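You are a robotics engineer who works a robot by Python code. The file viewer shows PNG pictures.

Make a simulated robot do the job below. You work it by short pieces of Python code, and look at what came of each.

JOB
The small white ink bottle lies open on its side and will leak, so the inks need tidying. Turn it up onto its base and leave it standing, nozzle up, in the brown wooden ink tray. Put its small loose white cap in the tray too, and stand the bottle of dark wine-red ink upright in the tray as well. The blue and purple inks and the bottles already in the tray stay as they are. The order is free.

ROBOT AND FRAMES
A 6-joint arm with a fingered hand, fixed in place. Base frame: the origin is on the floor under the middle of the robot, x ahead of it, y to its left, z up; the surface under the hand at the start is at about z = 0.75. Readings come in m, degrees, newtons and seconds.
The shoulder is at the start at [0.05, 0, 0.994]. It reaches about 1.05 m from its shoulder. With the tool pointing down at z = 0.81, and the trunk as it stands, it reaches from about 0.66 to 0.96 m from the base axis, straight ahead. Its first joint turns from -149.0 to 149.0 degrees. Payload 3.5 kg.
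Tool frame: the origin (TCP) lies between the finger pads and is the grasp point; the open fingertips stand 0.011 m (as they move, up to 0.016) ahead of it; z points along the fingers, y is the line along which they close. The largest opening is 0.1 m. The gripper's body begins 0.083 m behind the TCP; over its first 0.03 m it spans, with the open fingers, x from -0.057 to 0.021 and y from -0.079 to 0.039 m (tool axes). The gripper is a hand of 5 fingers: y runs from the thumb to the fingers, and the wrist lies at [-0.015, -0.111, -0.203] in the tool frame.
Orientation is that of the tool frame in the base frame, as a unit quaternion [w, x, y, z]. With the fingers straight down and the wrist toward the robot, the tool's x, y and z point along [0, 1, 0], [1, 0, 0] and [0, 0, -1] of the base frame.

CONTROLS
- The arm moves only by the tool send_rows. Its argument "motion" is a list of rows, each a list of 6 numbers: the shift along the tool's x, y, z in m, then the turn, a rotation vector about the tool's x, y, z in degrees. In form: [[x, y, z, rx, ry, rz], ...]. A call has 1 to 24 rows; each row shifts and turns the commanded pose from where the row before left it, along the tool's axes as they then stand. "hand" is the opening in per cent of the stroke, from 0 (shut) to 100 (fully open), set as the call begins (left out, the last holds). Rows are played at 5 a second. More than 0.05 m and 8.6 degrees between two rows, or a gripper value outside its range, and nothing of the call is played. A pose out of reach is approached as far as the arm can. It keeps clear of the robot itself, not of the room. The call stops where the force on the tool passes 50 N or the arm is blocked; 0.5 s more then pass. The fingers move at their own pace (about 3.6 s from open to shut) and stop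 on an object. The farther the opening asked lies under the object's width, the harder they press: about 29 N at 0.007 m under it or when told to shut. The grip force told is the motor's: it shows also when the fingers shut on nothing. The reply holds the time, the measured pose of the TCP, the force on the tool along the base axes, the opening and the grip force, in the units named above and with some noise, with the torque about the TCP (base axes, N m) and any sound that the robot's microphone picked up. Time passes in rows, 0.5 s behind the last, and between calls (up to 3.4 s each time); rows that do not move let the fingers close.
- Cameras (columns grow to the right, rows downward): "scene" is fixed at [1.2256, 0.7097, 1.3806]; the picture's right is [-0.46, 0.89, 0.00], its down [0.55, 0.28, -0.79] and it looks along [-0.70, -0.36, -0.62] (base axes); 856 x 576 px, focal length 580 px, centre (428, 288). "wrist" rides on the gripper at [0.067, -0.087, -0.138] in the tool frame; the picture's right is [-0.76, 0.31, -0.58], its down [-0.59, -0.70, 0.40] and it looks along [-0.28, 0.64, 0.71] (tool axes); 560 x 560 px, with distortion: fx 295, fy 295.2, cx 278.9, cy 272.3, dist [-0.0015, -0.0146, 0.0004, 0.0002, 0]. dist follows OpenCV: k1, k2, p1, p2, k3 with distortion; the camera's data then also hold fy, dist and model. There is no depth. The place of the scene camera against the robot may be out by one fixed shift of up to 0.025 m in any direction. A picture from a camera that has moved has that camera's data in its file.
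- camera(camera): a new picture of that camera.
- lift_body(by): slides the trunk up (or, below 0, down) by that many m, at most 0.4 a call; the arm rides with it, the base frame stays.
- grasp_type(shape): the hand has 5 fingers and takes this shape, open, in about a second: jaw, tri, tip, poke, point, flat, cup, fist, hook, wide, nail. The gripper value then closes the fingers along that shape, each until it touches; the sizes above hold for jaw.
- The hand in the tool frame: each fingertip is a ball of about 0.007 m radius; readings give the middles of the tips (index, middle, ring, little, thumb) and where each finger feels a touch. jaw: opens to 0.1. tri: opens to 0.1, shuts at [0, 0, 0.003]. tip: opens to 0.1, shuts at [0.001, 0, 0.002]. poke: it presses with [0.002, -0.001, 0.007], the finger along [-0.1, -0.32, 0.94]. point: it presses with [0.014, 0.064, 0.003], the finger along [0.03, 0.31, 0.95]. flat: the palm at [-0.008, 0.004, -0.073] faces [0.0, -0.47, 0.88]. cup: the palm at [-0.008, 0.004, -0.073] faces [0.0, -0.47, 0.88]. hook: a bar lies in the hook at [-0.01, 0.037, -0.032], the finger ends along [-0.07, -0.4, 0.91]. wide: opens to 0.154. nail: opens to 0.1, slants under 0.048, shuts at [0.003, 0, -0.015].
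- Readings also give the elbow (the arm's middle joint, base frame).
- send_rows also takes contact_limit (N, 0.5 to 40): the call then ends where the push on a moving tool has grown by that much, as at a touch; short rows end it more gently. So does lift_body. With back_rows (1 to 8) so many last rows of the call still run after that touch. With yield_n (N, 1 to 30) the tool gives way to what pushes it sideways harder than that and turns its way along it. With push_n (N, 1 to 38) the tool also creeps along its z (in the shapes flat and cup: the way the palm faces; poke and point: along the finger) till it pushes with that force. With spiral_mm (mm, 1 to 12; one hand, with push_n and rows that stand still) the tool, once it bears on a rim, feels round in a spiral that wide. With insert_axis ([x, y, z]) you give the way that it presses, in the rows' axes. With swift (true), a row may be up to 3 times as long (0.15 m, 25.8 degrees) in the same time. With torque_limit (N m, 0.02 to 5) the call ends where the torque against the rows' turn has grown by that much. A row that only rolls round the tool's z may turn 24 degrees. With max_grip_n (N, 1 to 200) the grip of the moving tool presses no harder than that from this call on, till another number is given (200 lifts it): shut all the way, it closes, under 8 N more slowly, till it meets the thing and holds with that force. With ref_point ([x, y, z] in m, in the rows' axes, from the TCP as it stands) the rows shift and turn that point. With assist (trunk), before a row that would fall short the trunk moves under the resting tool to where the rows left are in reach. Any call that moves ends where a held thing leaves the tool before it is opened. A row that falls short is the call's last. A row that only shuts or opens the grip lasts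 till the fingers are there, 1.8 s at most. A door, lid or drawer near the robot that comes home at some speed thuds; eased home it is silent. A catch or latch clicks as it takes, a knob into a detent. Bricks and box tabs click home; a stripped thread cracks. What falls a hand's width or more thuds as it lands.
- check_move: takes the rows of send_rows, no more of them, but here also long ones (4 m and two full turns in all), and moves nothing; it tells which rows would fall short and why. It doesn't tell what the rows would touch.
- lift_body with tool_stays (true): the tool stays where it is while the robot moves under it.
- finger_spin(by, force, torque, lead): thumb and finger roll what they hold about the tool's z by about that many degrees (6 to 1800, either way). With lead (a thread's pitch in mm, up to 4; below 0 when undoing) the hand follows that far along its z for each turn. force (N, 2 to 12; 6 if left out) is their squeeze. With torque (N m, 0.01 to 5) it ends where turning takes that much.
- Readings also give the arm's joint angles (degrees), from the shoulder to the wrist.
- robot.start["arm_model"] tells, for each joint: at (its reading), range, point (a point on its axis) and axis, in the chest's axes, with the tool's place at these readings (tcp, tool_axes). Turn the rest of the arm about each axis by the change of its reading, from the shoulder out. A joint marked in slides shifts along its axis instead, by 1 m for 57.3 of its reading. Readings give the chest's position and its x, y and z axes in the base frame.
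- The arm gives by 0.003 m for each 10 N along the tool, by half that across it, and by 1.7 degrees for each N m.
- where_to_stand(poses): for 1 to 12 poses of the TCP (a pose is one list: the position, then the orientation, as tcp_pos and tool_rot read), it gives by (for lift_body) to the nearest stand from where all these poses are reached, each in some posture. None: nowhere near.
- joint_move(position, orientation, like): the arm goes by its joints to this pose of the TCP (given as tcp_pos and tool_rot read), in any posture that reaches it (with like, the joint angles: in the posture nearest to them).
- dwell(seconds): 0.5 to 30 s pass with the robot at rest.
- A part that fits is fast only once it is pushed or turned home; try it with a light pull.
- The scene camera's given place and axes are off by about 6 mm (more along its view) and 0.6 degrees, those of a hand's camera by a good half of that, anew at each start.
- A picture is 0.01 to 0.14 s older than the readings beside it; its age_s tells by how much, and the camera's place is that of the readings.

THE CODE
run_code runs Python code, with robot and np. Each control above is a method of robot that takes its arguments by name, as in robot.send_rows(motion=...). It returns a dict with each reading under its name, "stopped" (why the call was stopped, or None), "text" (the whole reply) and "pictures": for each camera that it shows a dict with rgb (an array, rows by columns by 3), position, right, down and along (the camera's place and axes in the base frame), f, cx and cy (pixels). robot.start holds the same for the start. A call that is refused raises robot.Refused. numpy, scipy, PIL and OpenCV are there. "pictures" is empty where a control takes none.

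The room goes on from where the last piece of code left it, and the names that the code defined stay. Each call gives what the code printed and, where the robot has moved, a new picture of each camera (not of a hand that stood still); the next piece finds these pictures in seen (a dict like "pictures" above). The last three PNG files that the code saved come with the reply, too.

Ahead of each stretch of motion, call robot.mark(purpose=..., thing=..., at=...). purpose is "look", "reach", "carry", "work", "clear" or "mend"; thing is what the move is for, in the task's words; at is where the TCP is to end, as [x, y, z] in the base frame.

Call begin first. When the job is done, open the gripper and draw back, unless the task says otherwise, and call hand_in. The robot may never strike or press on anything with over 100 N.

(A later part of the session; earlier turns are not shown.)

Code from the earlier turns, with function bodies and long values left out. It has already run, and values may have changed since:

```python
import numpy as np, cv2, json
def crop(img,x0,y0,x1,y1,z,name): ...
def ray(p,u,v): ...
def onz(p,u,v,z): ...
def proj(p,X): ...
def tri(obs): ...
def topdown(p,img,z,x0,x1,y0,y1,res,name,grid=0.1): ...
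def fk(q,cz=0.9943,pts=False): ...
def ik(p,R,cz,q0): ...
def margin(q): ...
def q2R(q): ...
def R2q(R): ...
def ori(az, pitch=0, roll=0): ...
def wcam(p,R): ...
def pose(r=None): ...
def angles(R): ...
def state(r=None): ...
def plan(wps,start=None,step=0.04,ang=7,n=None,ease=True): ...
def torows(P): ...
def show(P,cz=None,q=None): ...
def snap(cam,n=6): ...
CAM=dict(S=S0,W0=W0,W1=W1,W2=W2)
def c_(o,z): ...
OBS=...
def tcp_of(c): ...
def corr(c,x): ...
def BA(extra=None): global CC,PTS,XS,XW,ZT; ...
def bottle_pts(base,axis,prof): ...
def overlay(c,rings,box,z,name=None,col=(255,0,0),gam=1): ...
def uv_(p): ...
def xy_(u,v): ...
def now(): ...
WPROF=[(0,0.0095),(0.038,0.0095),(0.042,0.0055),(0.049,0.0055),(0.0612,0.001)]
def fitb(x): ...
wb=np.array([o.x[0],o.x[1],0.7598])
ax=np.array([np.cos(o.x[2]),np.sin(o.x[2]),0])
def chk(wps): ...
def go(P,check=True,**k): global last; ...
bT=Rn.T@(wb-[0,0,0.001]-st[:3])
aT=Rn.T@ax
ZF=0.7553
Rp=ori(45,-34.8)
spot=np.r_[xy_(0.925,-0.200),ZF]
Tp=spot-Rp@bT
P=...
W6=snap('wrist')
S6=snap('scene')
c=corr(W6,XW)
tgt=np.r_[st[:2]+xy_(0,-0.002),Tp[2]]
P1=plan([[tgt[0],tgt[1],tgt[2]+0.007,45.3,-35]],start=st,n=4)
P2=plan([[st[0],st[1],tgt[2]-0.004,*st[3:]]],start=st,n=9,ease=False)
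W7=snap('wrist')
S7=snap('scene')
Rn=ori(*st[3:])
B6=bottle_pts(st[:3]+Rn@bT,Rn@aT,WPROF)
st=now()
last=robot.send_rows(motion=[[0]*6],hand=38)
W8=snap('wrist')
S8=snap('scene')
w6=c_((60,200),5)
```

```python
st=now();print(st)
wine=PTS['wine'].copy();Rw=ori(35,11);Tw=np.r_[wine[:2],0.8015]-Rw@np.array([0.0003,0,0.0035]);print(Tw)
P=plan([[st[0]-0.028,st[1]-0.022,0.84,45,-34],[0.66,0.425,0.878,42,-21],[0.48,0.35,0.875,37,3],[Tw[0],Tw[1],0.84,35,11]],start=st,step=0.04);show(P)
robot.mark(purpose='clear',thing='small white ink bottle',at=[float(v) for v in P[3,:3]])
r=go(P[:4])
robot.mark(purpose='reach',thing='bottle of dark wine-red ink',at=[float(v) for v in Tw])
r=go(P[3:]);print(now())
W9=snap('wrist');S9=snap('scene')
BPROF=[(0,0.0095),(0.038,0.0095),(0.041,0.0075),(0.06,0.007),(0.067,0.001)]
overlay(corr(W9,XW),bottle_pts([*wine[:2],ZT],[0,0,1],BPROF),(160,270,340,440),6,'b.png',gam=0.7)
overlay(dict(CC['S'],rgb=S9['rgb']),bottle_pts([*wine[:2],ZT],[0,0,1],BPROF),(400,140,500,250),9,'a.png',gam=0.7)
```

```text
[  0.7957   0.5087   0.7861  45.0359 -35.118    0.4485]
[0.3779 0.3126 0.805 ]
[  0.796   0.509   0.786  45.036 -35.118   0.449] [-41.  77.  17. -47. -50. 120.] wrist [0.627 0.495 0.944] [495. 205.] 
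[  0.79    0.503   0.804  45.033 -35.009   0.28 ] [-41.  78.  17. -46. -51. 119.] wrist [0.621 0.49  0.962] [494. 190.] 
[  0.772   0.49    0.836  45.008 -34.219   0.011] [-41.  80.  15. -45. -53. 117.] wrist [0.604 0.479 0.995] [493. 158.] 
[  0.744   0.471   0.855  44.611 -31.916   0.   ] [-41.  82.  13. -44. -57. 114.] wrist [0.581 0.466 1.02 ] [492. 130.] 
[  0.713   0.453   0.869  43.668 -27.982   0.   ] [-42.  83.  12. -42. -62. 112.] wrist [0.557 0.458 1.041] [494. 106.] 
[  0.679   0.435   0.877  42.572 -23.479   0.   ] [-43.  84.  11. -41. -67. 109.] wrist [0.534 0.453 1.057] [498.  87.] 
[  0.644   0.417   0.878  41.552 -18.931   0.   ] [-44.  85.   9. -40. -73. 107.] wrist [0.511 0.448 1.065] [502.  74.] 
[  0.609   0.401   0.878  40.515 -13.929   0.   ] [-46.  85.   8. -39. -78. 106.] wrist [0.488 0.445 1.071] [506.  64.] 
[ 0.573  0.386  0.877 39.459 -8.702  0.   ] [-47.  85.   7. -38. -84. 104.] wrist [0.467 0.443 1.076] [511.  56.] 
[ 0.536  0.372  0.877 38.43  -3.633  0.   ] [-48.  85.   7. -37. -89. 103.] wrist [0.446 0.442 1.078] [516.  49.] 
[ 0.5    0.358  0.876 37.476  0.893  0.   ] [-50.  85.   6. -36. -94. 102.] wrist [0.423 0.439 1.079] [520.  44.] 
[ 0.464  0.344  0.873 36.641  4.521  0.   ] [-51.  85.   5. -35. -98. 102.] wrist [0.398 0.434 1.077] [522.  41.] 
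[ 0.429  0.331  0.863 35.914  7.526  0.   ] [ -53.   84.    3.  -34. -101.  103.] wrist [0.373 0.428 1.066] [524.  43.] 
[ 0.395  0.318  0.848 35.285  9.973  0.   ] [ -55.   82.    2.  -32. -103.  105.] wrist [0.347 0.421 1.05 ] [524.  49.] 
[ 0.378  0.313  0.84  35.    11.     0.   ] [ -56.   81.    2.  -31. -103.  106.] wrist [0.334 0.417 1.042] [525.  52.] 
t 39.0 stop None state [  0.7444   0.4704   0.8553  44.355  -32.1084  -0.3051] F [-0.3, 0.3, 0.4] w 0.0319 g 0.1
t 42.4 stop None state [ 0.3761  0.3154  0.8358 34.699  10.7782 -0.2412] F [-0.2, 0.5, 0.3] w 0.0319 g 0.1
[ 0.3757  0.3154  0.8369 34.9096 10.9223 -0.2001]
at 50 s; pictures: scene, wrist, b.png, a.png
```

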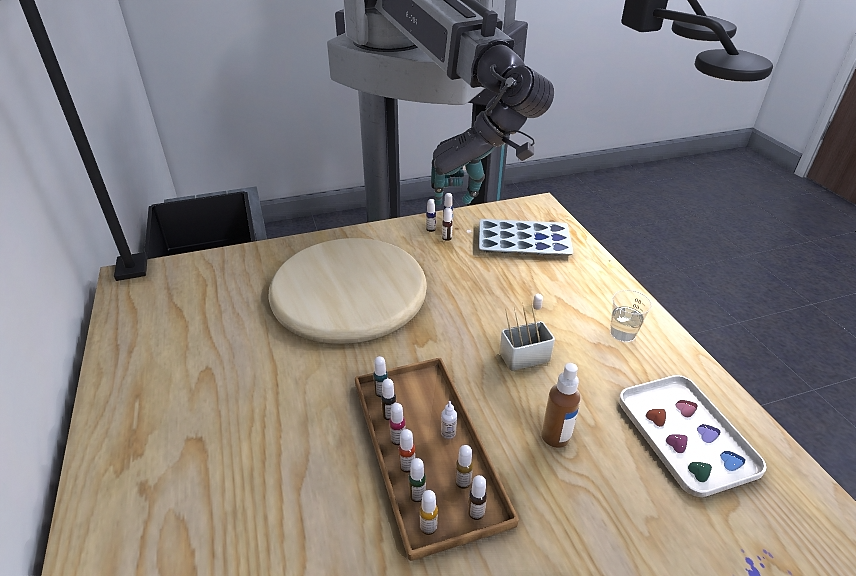

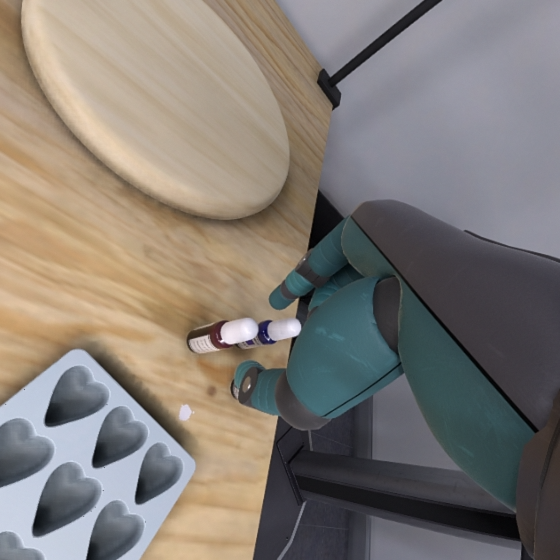

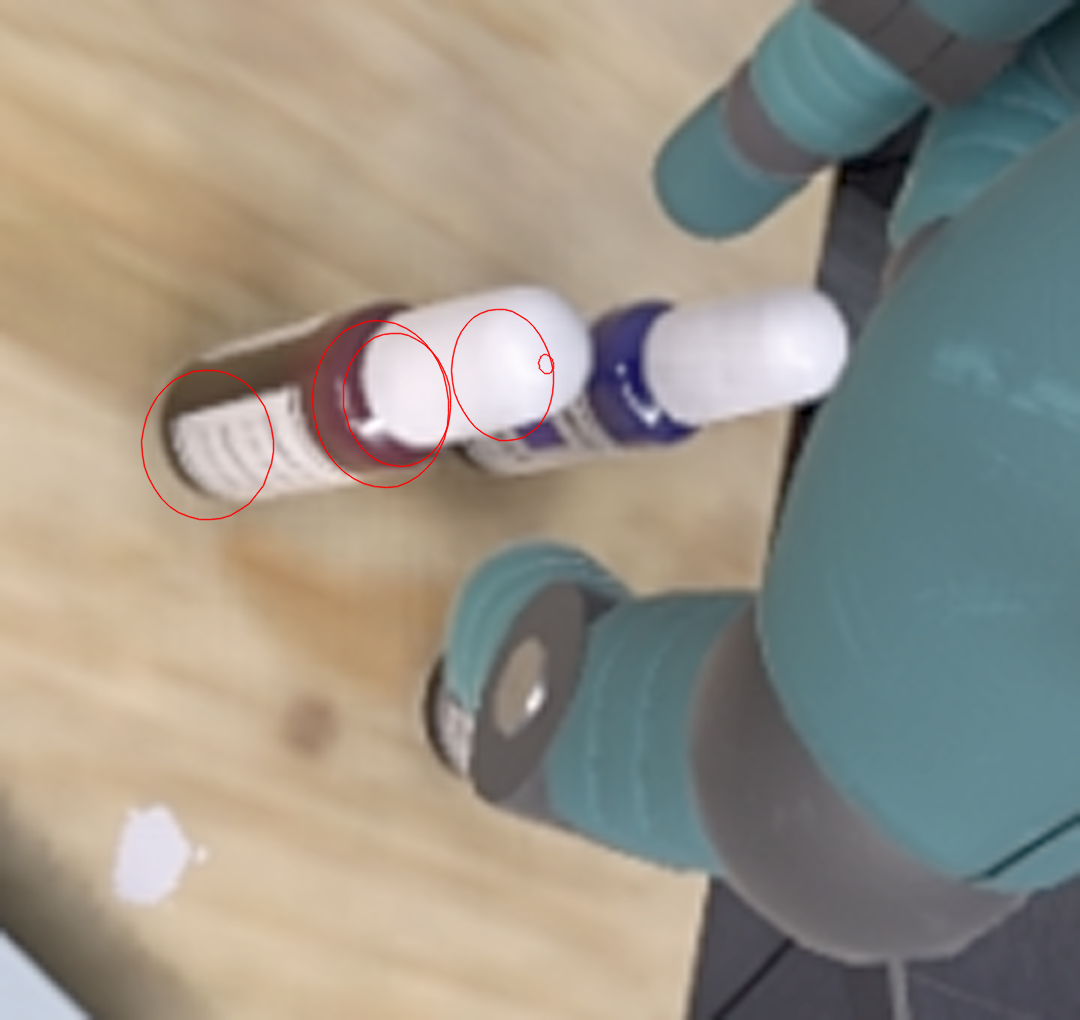

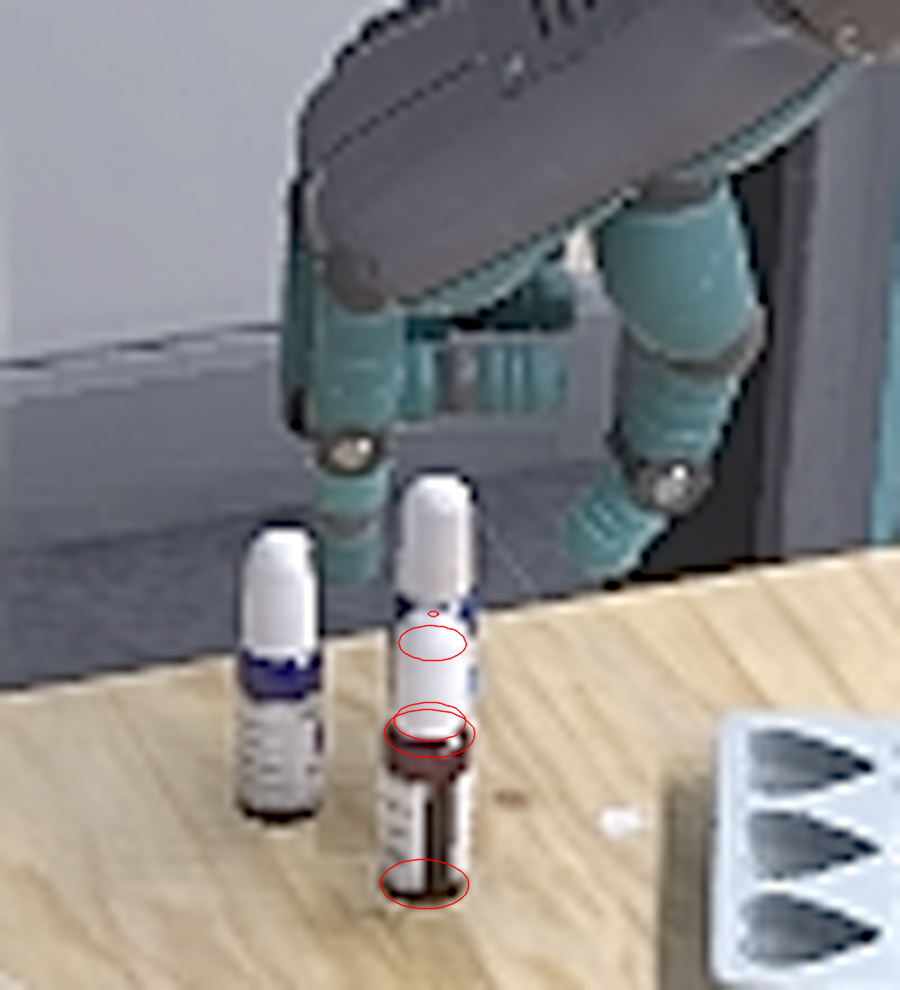

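```python
c=corr(W9,XW);p9,R9=tcp_of(W9)
mid=p9+R9@np.array([0.0006,-0.0006,0.0037])
dS=np.array([400+476/9,140+545/9])-proj(CC['S'],mid);print('scene offset of hand',dS)
X,e=tri([(c,160+523/6,270+354/6),(CC['S'],*(np.array([448.1,211.6])-dS))]);print(X,e)
print(onz(c,160+523/6,270+354/6,0.8103),onz(c,160+226/6,270+425/6,ZT))
Xw=(X+onz(c,160+523/6,270+354/6,0.8103))/2
Tw=Xw-[0,0,0.009]-Rw@np.array([0.0003,0,0.0035]);print(Tw)
st=np.r_[p9,angles(R9)]
robot.mark(purpose='reach',thing='bottle of dark wine-red ink',at=[float(v) for v in Tw])
P=plan([[*(0.15*st[:2]+0.85*Tw[:2]),0.822,35,11],list(Tw)+[35,11]],start=st,n=4)
r=go(P)
W10=snap('wrist',1);S10=snap('scene',1);print(tcp_of(W10)[0])
overlay(corr(W10,XW),bottle_pts(Xw-[0,0,0.06],[0,0,1],BPROF),(160,270,340,440),6,'b.png',gam=0.7)
overlay(dict(CC['S'],rgb=S10['rgb']),[],(400,150,500,250),9,'a.png',gam=0.7)
```

```text
scene offset of hand [ 2.2963 -0.1458]
[0.3785 0.308  0.8092] [0.0001, 0.0001]
[0.3786 0.3088 0.8103] [0.379  0.3092 0.7504]
[0.3789 0.3086 0.8043]
t 52.5 stop None state [ 0.3772  0.3086  0.8056 34.8445 10.7817  0.1365] F [0.0, -0.3, 0.0] w 0.0319 g 0.1
[0.3787 0.3086 0.8059]
at 54 s; pictures: scene, wrist, b.png, a.png
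```

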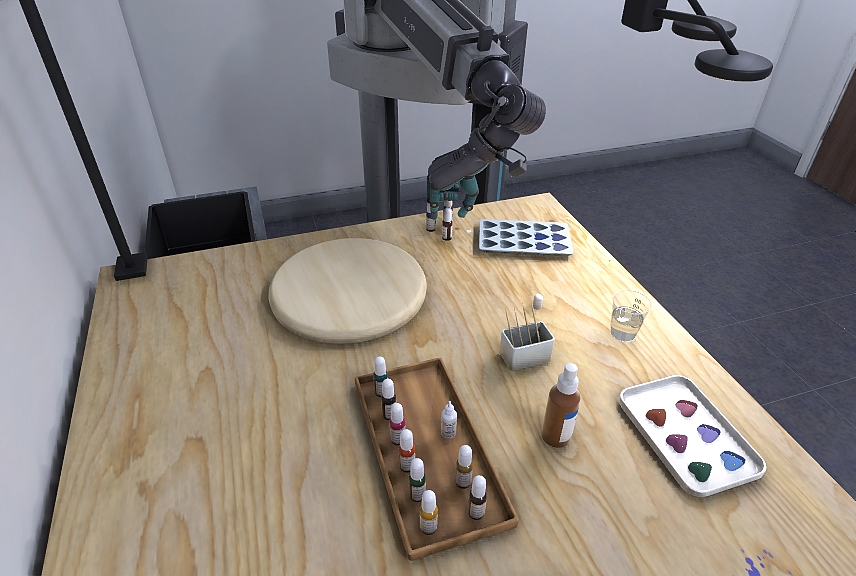

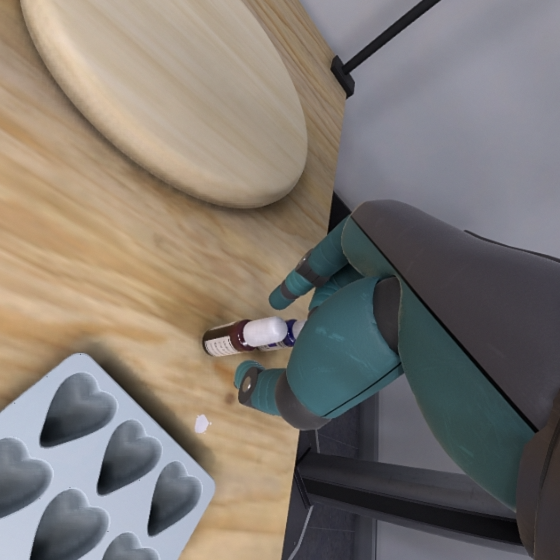

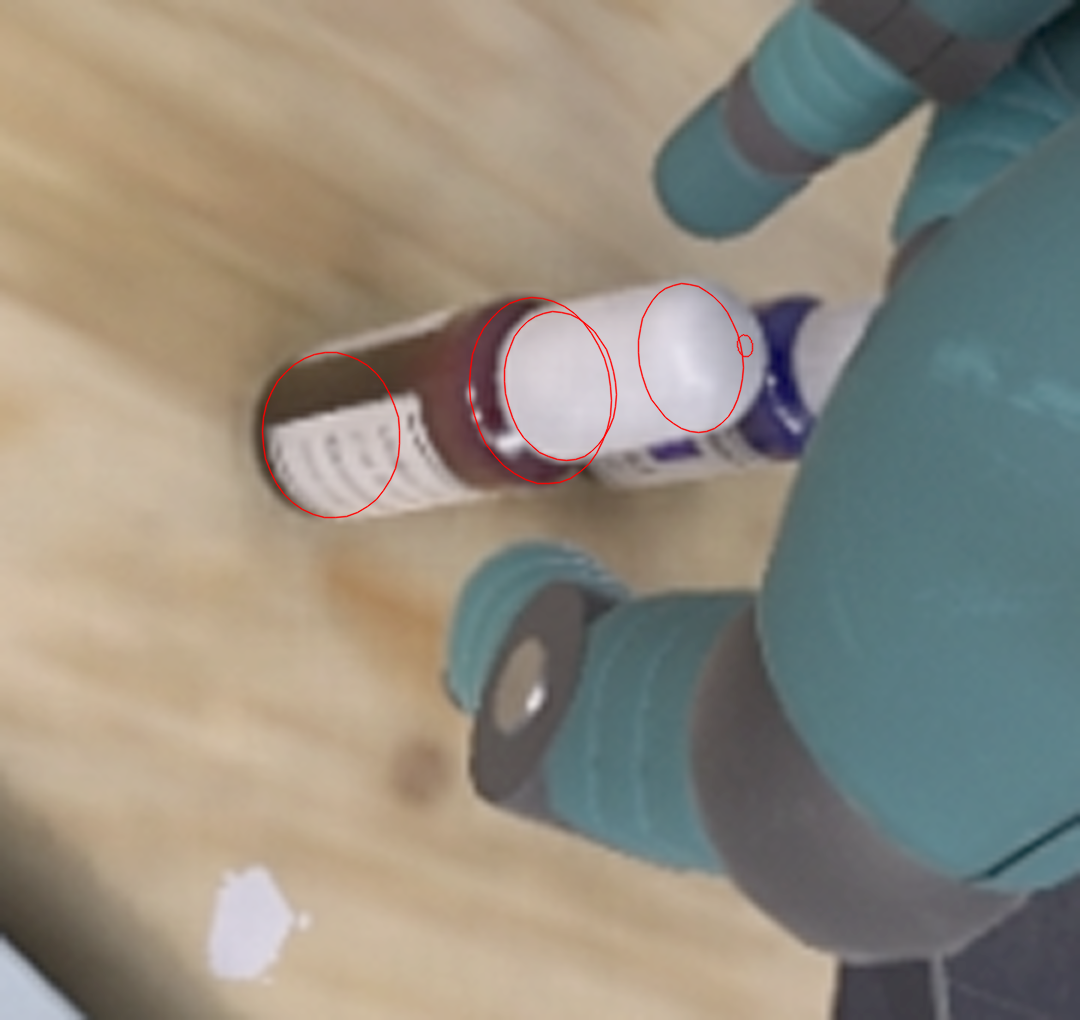

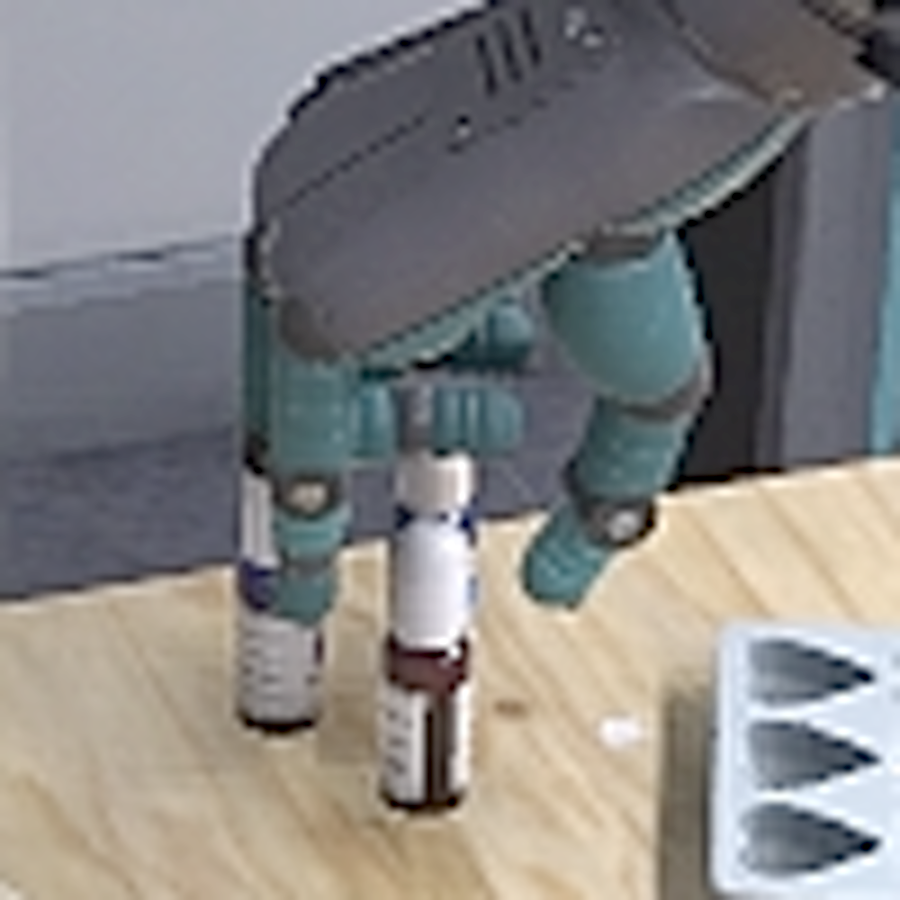

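```python
robot.mark(purpose='reach',thing='bottle of dark wine-red ink',at=[float(v) for v in Tw])
last=robot.send_rows(motion=[[0]*6],hand=0,max_grip_n=6);print(last['text'])
W11=snap('wrist',1);p11,R11=tcp_of(W11);print(p11)
overlay(corr(W11,XW),bottle_pts(Xw-[0,0,0.06],[0,0,1],BPROF),(160,270,340,440),6,'b.png',gam=0.7)
```

```text
time_s: 56.4
tcp_pos: [0.3772, 0.3087, 0.8058]
tool_rot: [0.027, 0.95, 0.298, -0.09]
force: [0.5, 0.5, -0.2]
mean force: [0.27, 0.23, -0.13]
ft_torque: [0.03, 0.02, -0.01]
width: 0.0186
grasp_force: 6.2
shape: tip
fingertips: [[0.0007, 0.013, 0.0029], [-0.008, -0.0138, -0.0369], [-0.0235, -0.0178, -0.0447], [-0.0322, -0.0175, -0.0533], [-0.0002, -0.0108, 0.0021]]
touch: [[0.0009, 0.0097, 0.0023], -, -, -, [-0.0004, -0.0049, 0.0022]]
joint angles: [-55.3, 76.9, 0.0, 1.9, -31.0, -99.4, 107.9]
elbow: [0.2787, 0.3314, 1.0309]
joints allow a turn about the tool's z of: [30.0, -10.0]
trunk travel left (down, up): [-0.62, 0.09]
chest position: [-0.0018, 0.0024, 1.1247]
chest axes: [[1.0, 0.0, 0.0012], [0.0, 1.0, -0.0015], [-0.0012, 0.0015, 1.0]]
[0.3787 0.3086 0.8059]
at 56 s; pictures: scene, wrist, b.png
```

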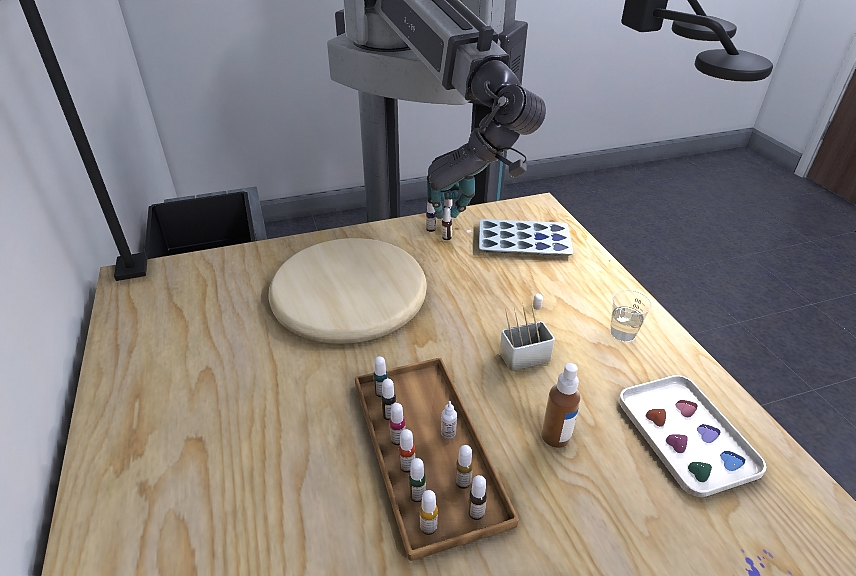

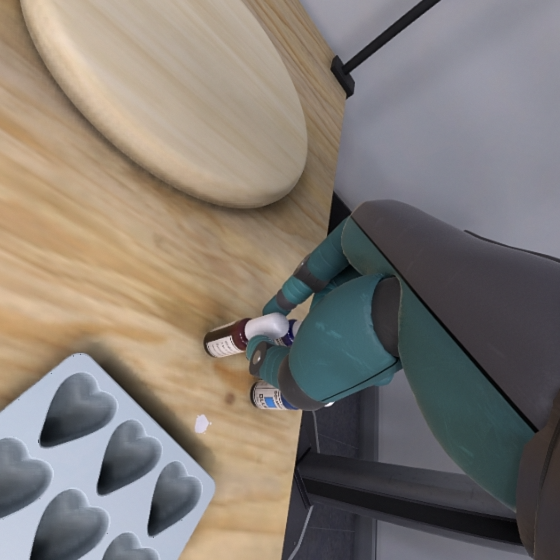

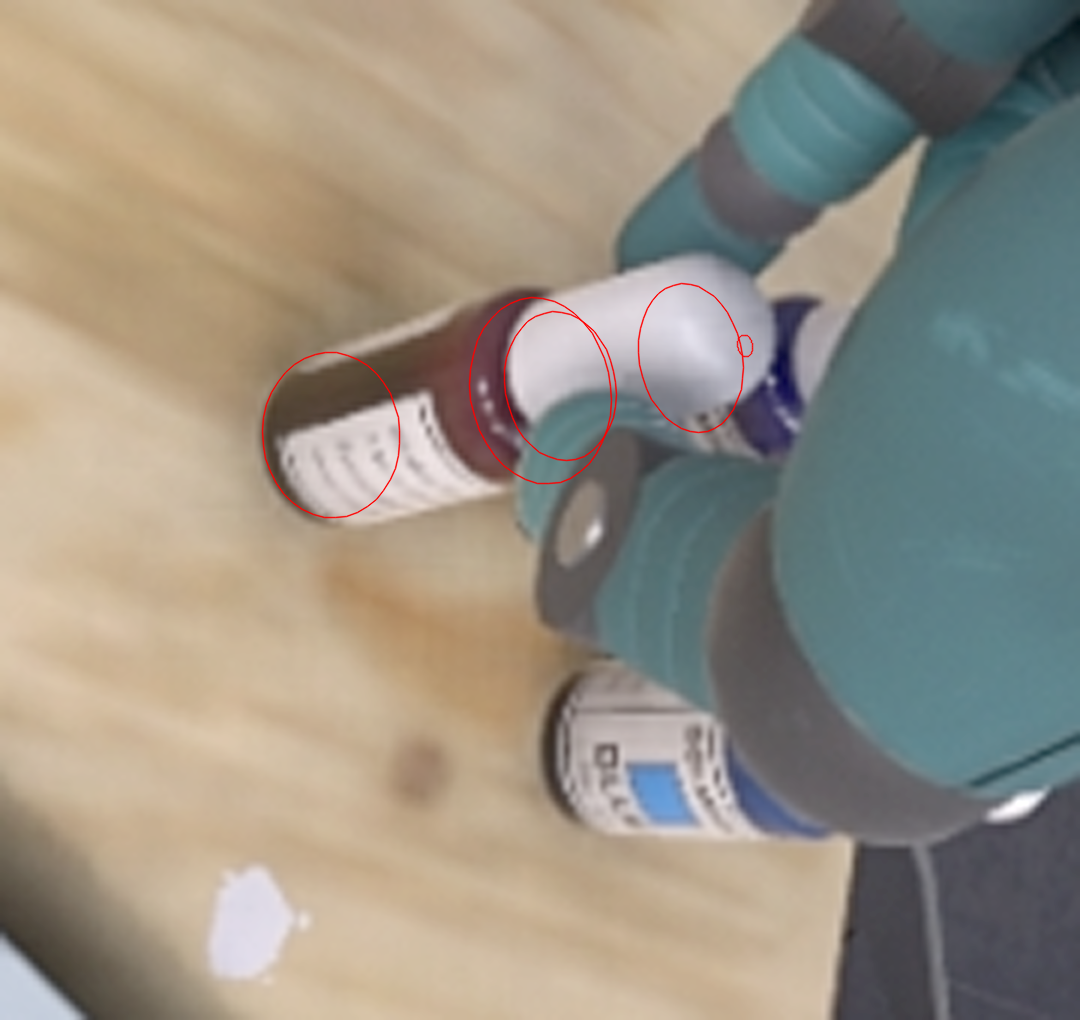

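```python
st=np.r_[p11,angles(R11)];bT2=R11.T@(np.r_[Xw[:2],ZT]-p11);aT2=R11.T@np.array([0,0,1.])
Rp=ori(82,11);Tp2=np.r_[xy_(0.879,-0.205),ZF+0.001]-Rp@bT2;print(Tp2)
P=plan([[0.392,0.315,0.85,36,11],[0.50,0.35,0.875,50,11],[0.68,0.415,0.87,74,11],[Tp2[0]-0.012,Tp2[1]-0.011,0.85,81,11],[Tp2[0],Tp2[1],Tp2[2]+0.022,82,11]],start=st,step=0.042);show(P)
robot.mark(purpose='carry',thing='bottle of dark wine-red ink',at=[float(v) for v in Tp2])
r=go(P)
W12=snap('wrist',1);S12=snap('scene',1);p12,R12=tcp_of(W12);print(p12,angles(R12))
B=bottle_pts(p12+R12@bT2,R12@aT2,BPROF)
overlay(corr(W12,XW),B,(140,230,340,420),6,'b.png',gam=0.7)
overlay(dict(CC['S'],rgb=S12['rgb']),B,(370,320,510,460),7,'a.png',gam=0.8)
```

```text
[0.7662 0.4769 0.8118]
[ 0.379  0.309  0.806 34.933 10.923  0.237] [ -55.   77.    2.  -31. -100.  108.] wrist [0.335 0.413 1.008] [519.  74.] 
[ 0.382  0.31   0.825 35.111 10.96   0.123] [ -55.   79.    2.  -31. -101.  107.] wrist [0.338 0.415 1.028] [521.  62.] 
[ 0.401  0.319  0.856 36.995 11.     0.   ] [ -54.   83.    3.  -33. -103.  102.] wrist [0.354 0.422 1.058] [524.  45.] 
[ 0.437  0.33   0.868 41.567 11.     0.   ] [ -52.   84.    4.  -35. -101.   96.] wrist [0.381 0.429 1.07 ] [523.  42.] 
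[ 0.474  0.342  0.874 46.572 11.     0.   ] [-51.  85.   5. -37. -97.  90.] wrist [0.41  0.436 1.076] [521.  44.] 
[ 0.512  0.354  0.875 51.556 11.     0.   ] [-49.  85.   6. -38. -93.  84.] wrist [0.44  0.442 1.077] [518.  49.] 
[ 0.549  0.366  0.875 56.735 11.     0.   ] [-47.  85.   8. -38. -89.  78.] wrist [0.469 0.447 1.077] [514.  56.] 
[ 0.587  0.378  0.874 62.016 11.     0.   ] [-45.  86.   9. -39. -85.  73.] wrist [0.5   0.451 1.076] [508.  63.] 
[ 0.624  0.391  0.873 67.126 11.     0.   ] [-44.  86.  11. -38. -81.  67.] wrist [0.531 0.456 1.075] [503.  72.] 
[ 0.66   0.406  0.871 71.765 11.     0.   ] [-42.  86.  12. -38. -77.  63.] wrist [0.562 0.463 1.073] [499.  82.] 
[ 0.695  0.423  0.869 75.583 11.     0.   ] [-41.  86.  14. -37. -74.  59.] wrist [0.594 0.474 1.071] [497.  93.] 
[ 0.727  0.445  0.862 78.64  11.     0.   ] [-41.  85.  16. -37. -72.  56.] wrist [0.623 0.49  1.064] [500. 110.] 
[ 0.756  0.468  0.848 81.195 11.     0.   ] [-40.  85.  18. -36. -69.  54.] wrist [0.65  0.509 1.05 ] [506. 133.] 
[ 0.766  0.477  0.834 82.    11.     0.   ] [-40.  84.  19. -36. -68.  54.] wrist [0.659 0.516 1.036] [508. 150.] 
t 59.5 stop None state [ 0.7671  0.4754  0.833  81.8522 11.389   0.0023] F [-0.3, -0.4, -0.9] w 0.0171 g 5.7
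  > touch: [[0.0006, 0.0092, 0.0031], -, -, -, [-0.0003, -0.0049, 0.0021]]
[0.7677 0.4758 0.8341] [81.9488 11.5959  0.0497]
at 60 s; pictures: scene, wrist, b.png, a.png
```

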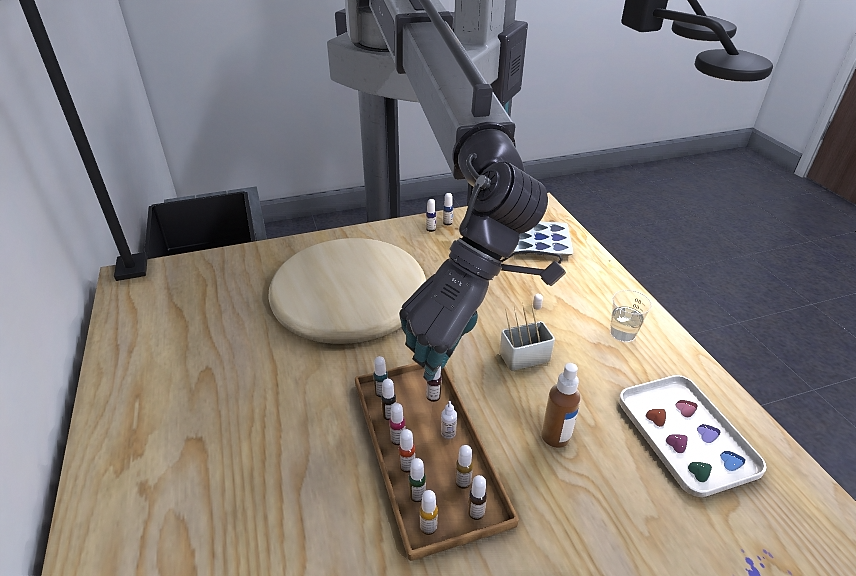

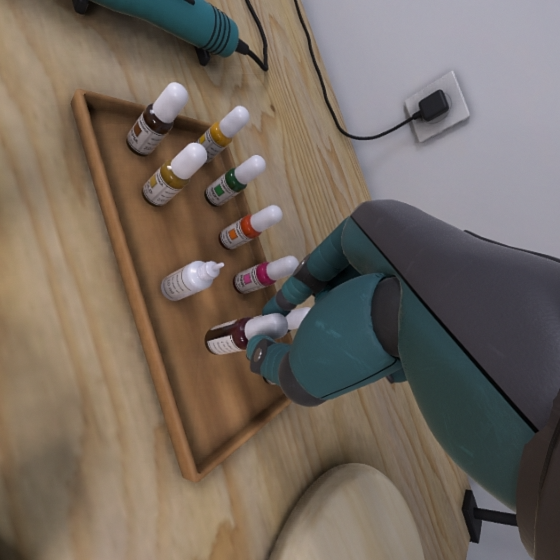

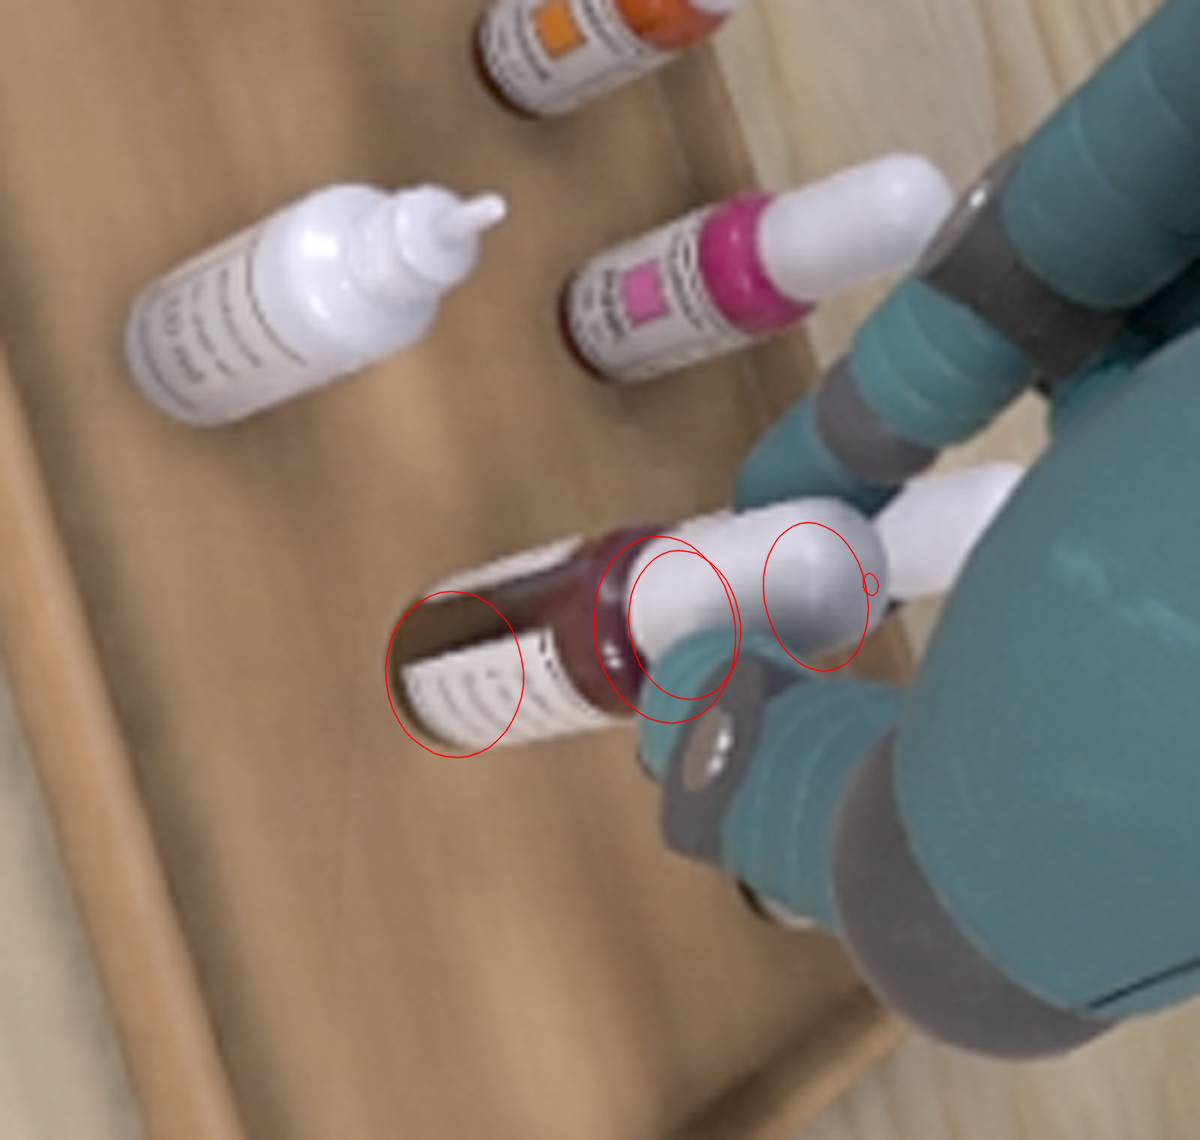

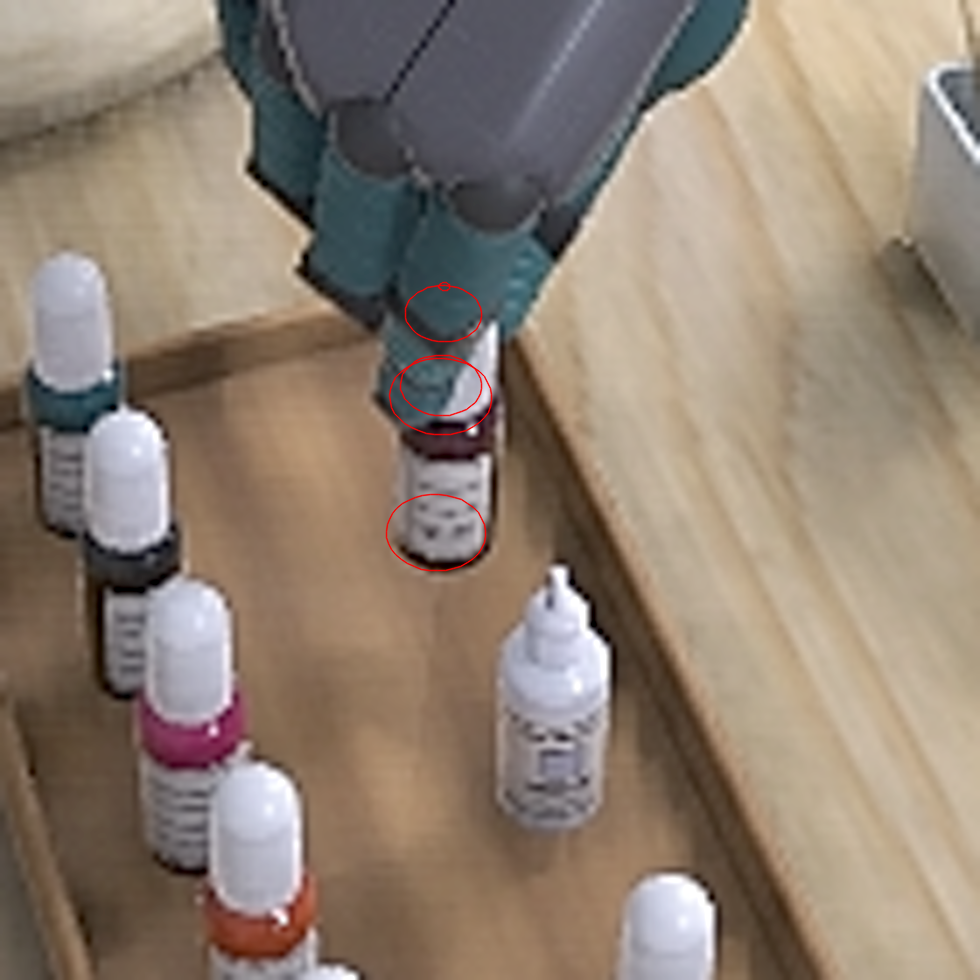

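```python
st=np.r_[p12,angles(R12)]
robot.mark(purpose='carry',thing='bottle of dark wine-red ink',at=[float(v) for v in Tp2])
P1=plan([[0.7655,0.4775,0.8165,82,11,-2]],start=st,n=4,ease=False)
P2=plan([[0.7655,0.4775,0.8065,82,11,-2]],start=P1[-1],n=8,ease=False)
r=go(np.vstack([P1,P2[1:]]),contact_limit=1.5)
W13=snap('wrist',1);S13=snap('scene',1);p13,R13=tcp_of(W13);print(p13,angles(R13),last['joint angles'])
B=bottle_pts(p13+R13@bT2,[0,0,1],BPROF)
overlay(corr(W13,XW),B,(140,230,340,420),6,'b.png',gam=0.7)
overlay(dict(CC['S'],rgb=S13['rgb']),B,(370,320,510,460),7,'a.png',gam=0.8)
```

```text
t 62.5 stop stopped in row 12: the force on the tool changed by as much as was asked; the commanded pose now lies on the row's line, as far along as the tool got state [ 0.7645  0.4782  0.8094 82.0822 10.2735 -2.0178] F [1.0, -0.9, 0.7] w 0.0167 g 5.6
  > touch: [[0.0012, 0.0082, 0.003], -, -, -, [-0.0004, -0.0048, 0.0032]]
  > stopped in row 12: the force on the tool changed by as much as was asked; the commanded pose now lies on the row's line, as far along as the tool got
[0.7663 0.4774 0.8095] [82.1401 10.395  -2.0143] [-40.5, 81.6, 0.0, 18.2, -38.3, -65.0, 56.4]
at 62 s; pictures: scene, wrist, b.png, a.png
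```

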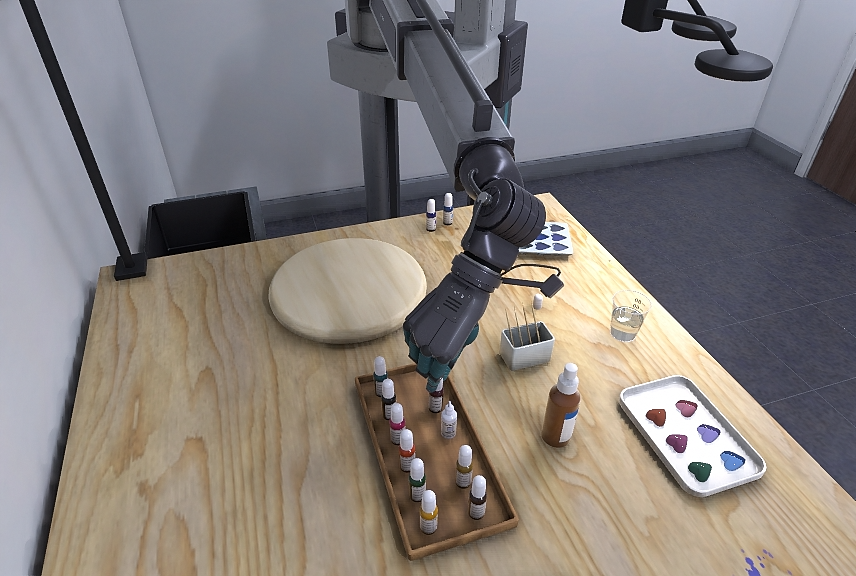

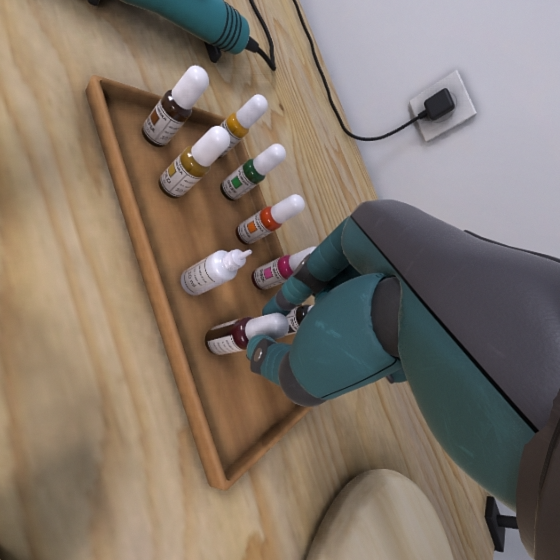

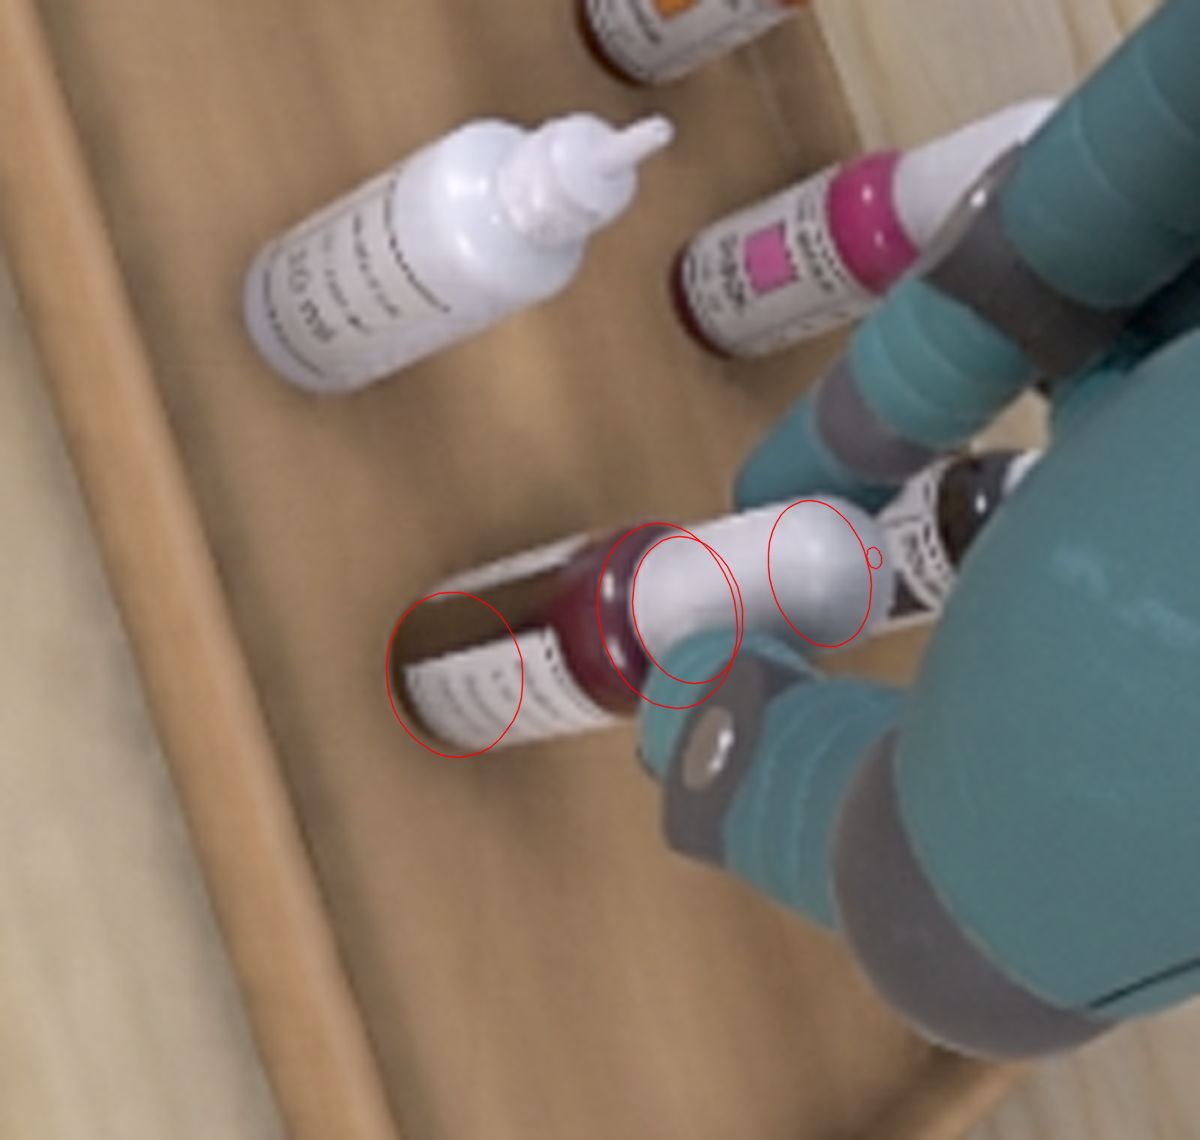

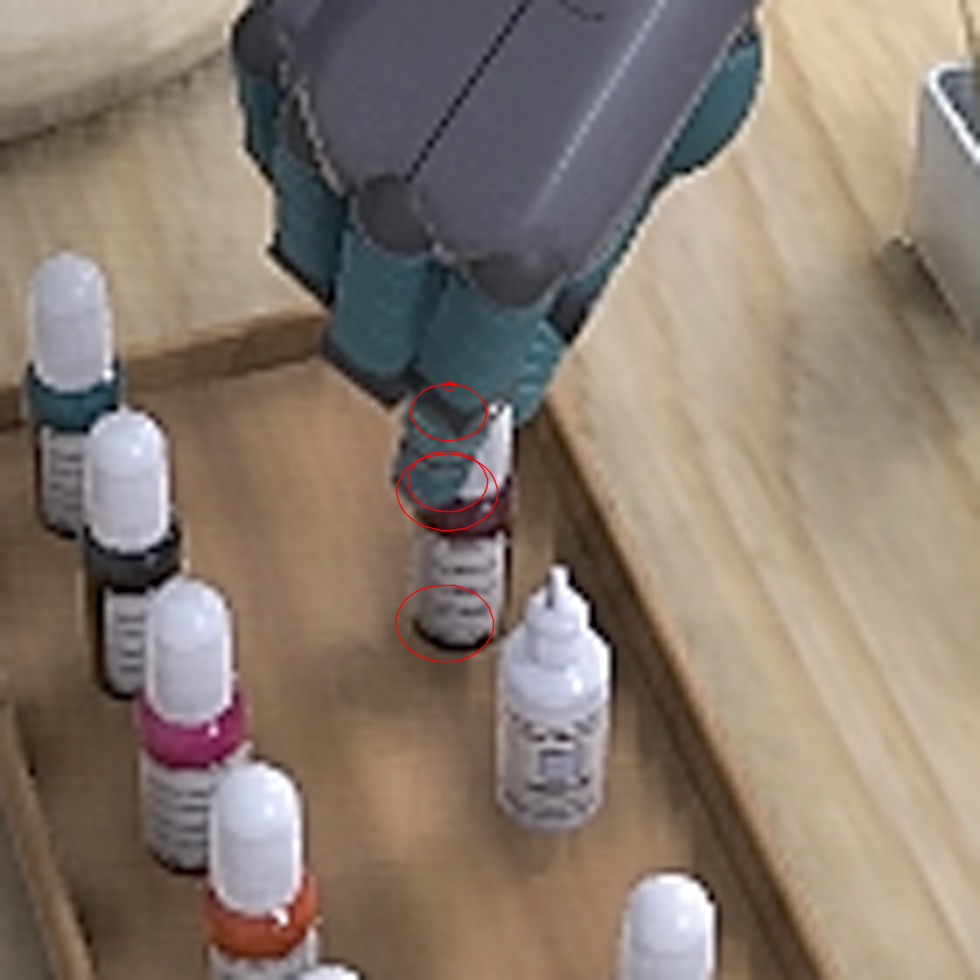

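```python
st=np.r_[p13,angles(R13)]
Rc=ori(45,-22);capX=PTS['cap']+[0.001,-0.002,0];Tc=np.r_[capX[:2],0.7628]-Rc@np.array([0.0003,0.0015,0.003]);print(Tc)
P=plan([[st[0]-0.003,st[1],0.845,81,9,-1.5],[0.715,0.465,0.868,74,3,0],[0.60,0.462,0.862,59,-11,0],[0.515,0.505,0.835,48,-20,0],[Tc[0]-0.002,Tc[1]-0.002,0.80,45,-22,0]],start=st,step=0.036);show(P)
print(robot.check_move(motion=torows(P))['text'])
robot.mark(purpose='clear',thing='bottle of dark wine-red ink',at=[float(v) for v in P[2,:3]])
last=robot.send_rows(motion=[[0]*6],hand=35);print(last['fingertips'],last['width'],last.get('touch'))
gap=last['fingertips'][0][1]-last['fingertips'][4][1];print(gap)
if gap>0.04:
    r=go(P[:3])
    robot.mark(purpose='reach',thing='small loose white cap',at=[float(v) for v in Tc])
    r=go(P[2:])
    W14=snap('wrist',1);S14=snap('scene',1);p14,R14=tcp_of(W14);print(p14,angles(R14))
    CPROF=[(0,0.0075),(0.0203,0.007),(0.027,0.001)]
    B=bottle_pts([*capX[:2],ZT],[0,0,1],CPROF)
    overlay(corr(W14,XW),B,(180,270,330,420),7,'b.png')
    overlay(dict(CC['S'],rgb=S14['rgb']),B,(490,230,590,330),9,'a.png')
```

```text
[0.4942 0.5312 0.7655]
[ 0.766  0.477  0.809 82.14  10.395 -2.014] [-41.  82.  18. -39. -65.  56.] wrist [0.652 0.515 1.008] [507. 170.] 
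[ 0.766  0.477  0.827 81.873  9.995 -1.833] [-41.  83.  18. -38. -66.  56.] wrist [0.652 0.514 1.026] [508. 155.] 
[ 0.751  0.474  0.857 78.999  7.194 -0.873] [-41.  85.  17. -36. -68.  58.] wrist [0.641 0.506 1.059] [507. 122.] 
[ 0.718  0.465  0.868 74.465  3.408 -0.014] [-41.  86.  15. -34. -70.  63.] wrist [0.61  0.492 1.071] [507. 100.] 
[ 0.683  0.464  0.867 69.646 -1.022  0.   ] [-43.  86.  13. -35. -70.  71.] wrist [0.572 0.485 1.07 ] [512.  89.] 
[ 0.647  0.463  0.866 65.019 -5.449  0.   ] [-45.  85.  12. -35. -70.  80.] wrist [0.532 0.479 1.066] [519.  82.] 
[ 0.611  0.462  0.863 60.446 -9.721  0.   ] [-47.  84.  10. -36. -70.  88.] wrist [0.49  0.474 1.061] [526.  76.] 
[  0.576   0.467   0.858  55.928 -13.634   0.   ] [-50.  83.   8. -38. -70.  98.] wrist [0.449 0.477 1.052] [538.  74.] 
[  0.545   0.483   0.85   51.948 -16.947   0.   ] [-54.  82.   8. -40. -72. 107.] wrist [0.413 0.493 1.04 ] [557.  77.] 
[  0.518   0.502   0.837  48.447 -19.679   0.   ] [-57.  81.   8. -42. -73. 116.] wrist [0.381 0.514 1.023] [576.  84.] 
[  0.499   0.521   0.814  45.861 -21.477   0.   ] [-60.  78.   9. -43. -74. 122.] wrist [0.357 0.535 0.998] [591.  98.] 
[  0.492   0.529   0.8    45.    -22.      0.   ] [-61.  77.   9. -44. -74. 125.] wrist [0.35  0.544 0.983] [597. 108.] 
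every row is in reach
fingertips at the last pose, as now bent (base frame): [[0.502, 0.522, 0.797], [0.462, 0.523, 0.842], [0.447, 0.515, 0.841], [0.441, 0.505, 0.846], [0.484, 0.539, 0.797]]
[[0.0001, 0.0251, 0.0035], [-0.0075, -0.0136, -0.0372], [-0.0233, -0.0181, -0.0414], [-0.0332, -0.0171, -0.0501], [-0.0012, -0.0243, 0.0031]] 0.0377 None
0.0494
t 65.2 stop None state [ 0.7482  0.4717  0.8587 79.0355  7.3265 -0.949 ] F [-0.3, -0.2, -0.4] w 0.037 g 0.0
t 67.8 stop None state [  0.4911   0.5319   0.7974  45.088  -21.7314  -0.2851] F [0.1, 0.3, 1.4] w 0.037 g 0.1
[0.4935 0.5306 0.798 ] [ 45.2362 -21.7285  -0.2412]
at 68 s; pictures: scene, wrist, b.png, a.png
```

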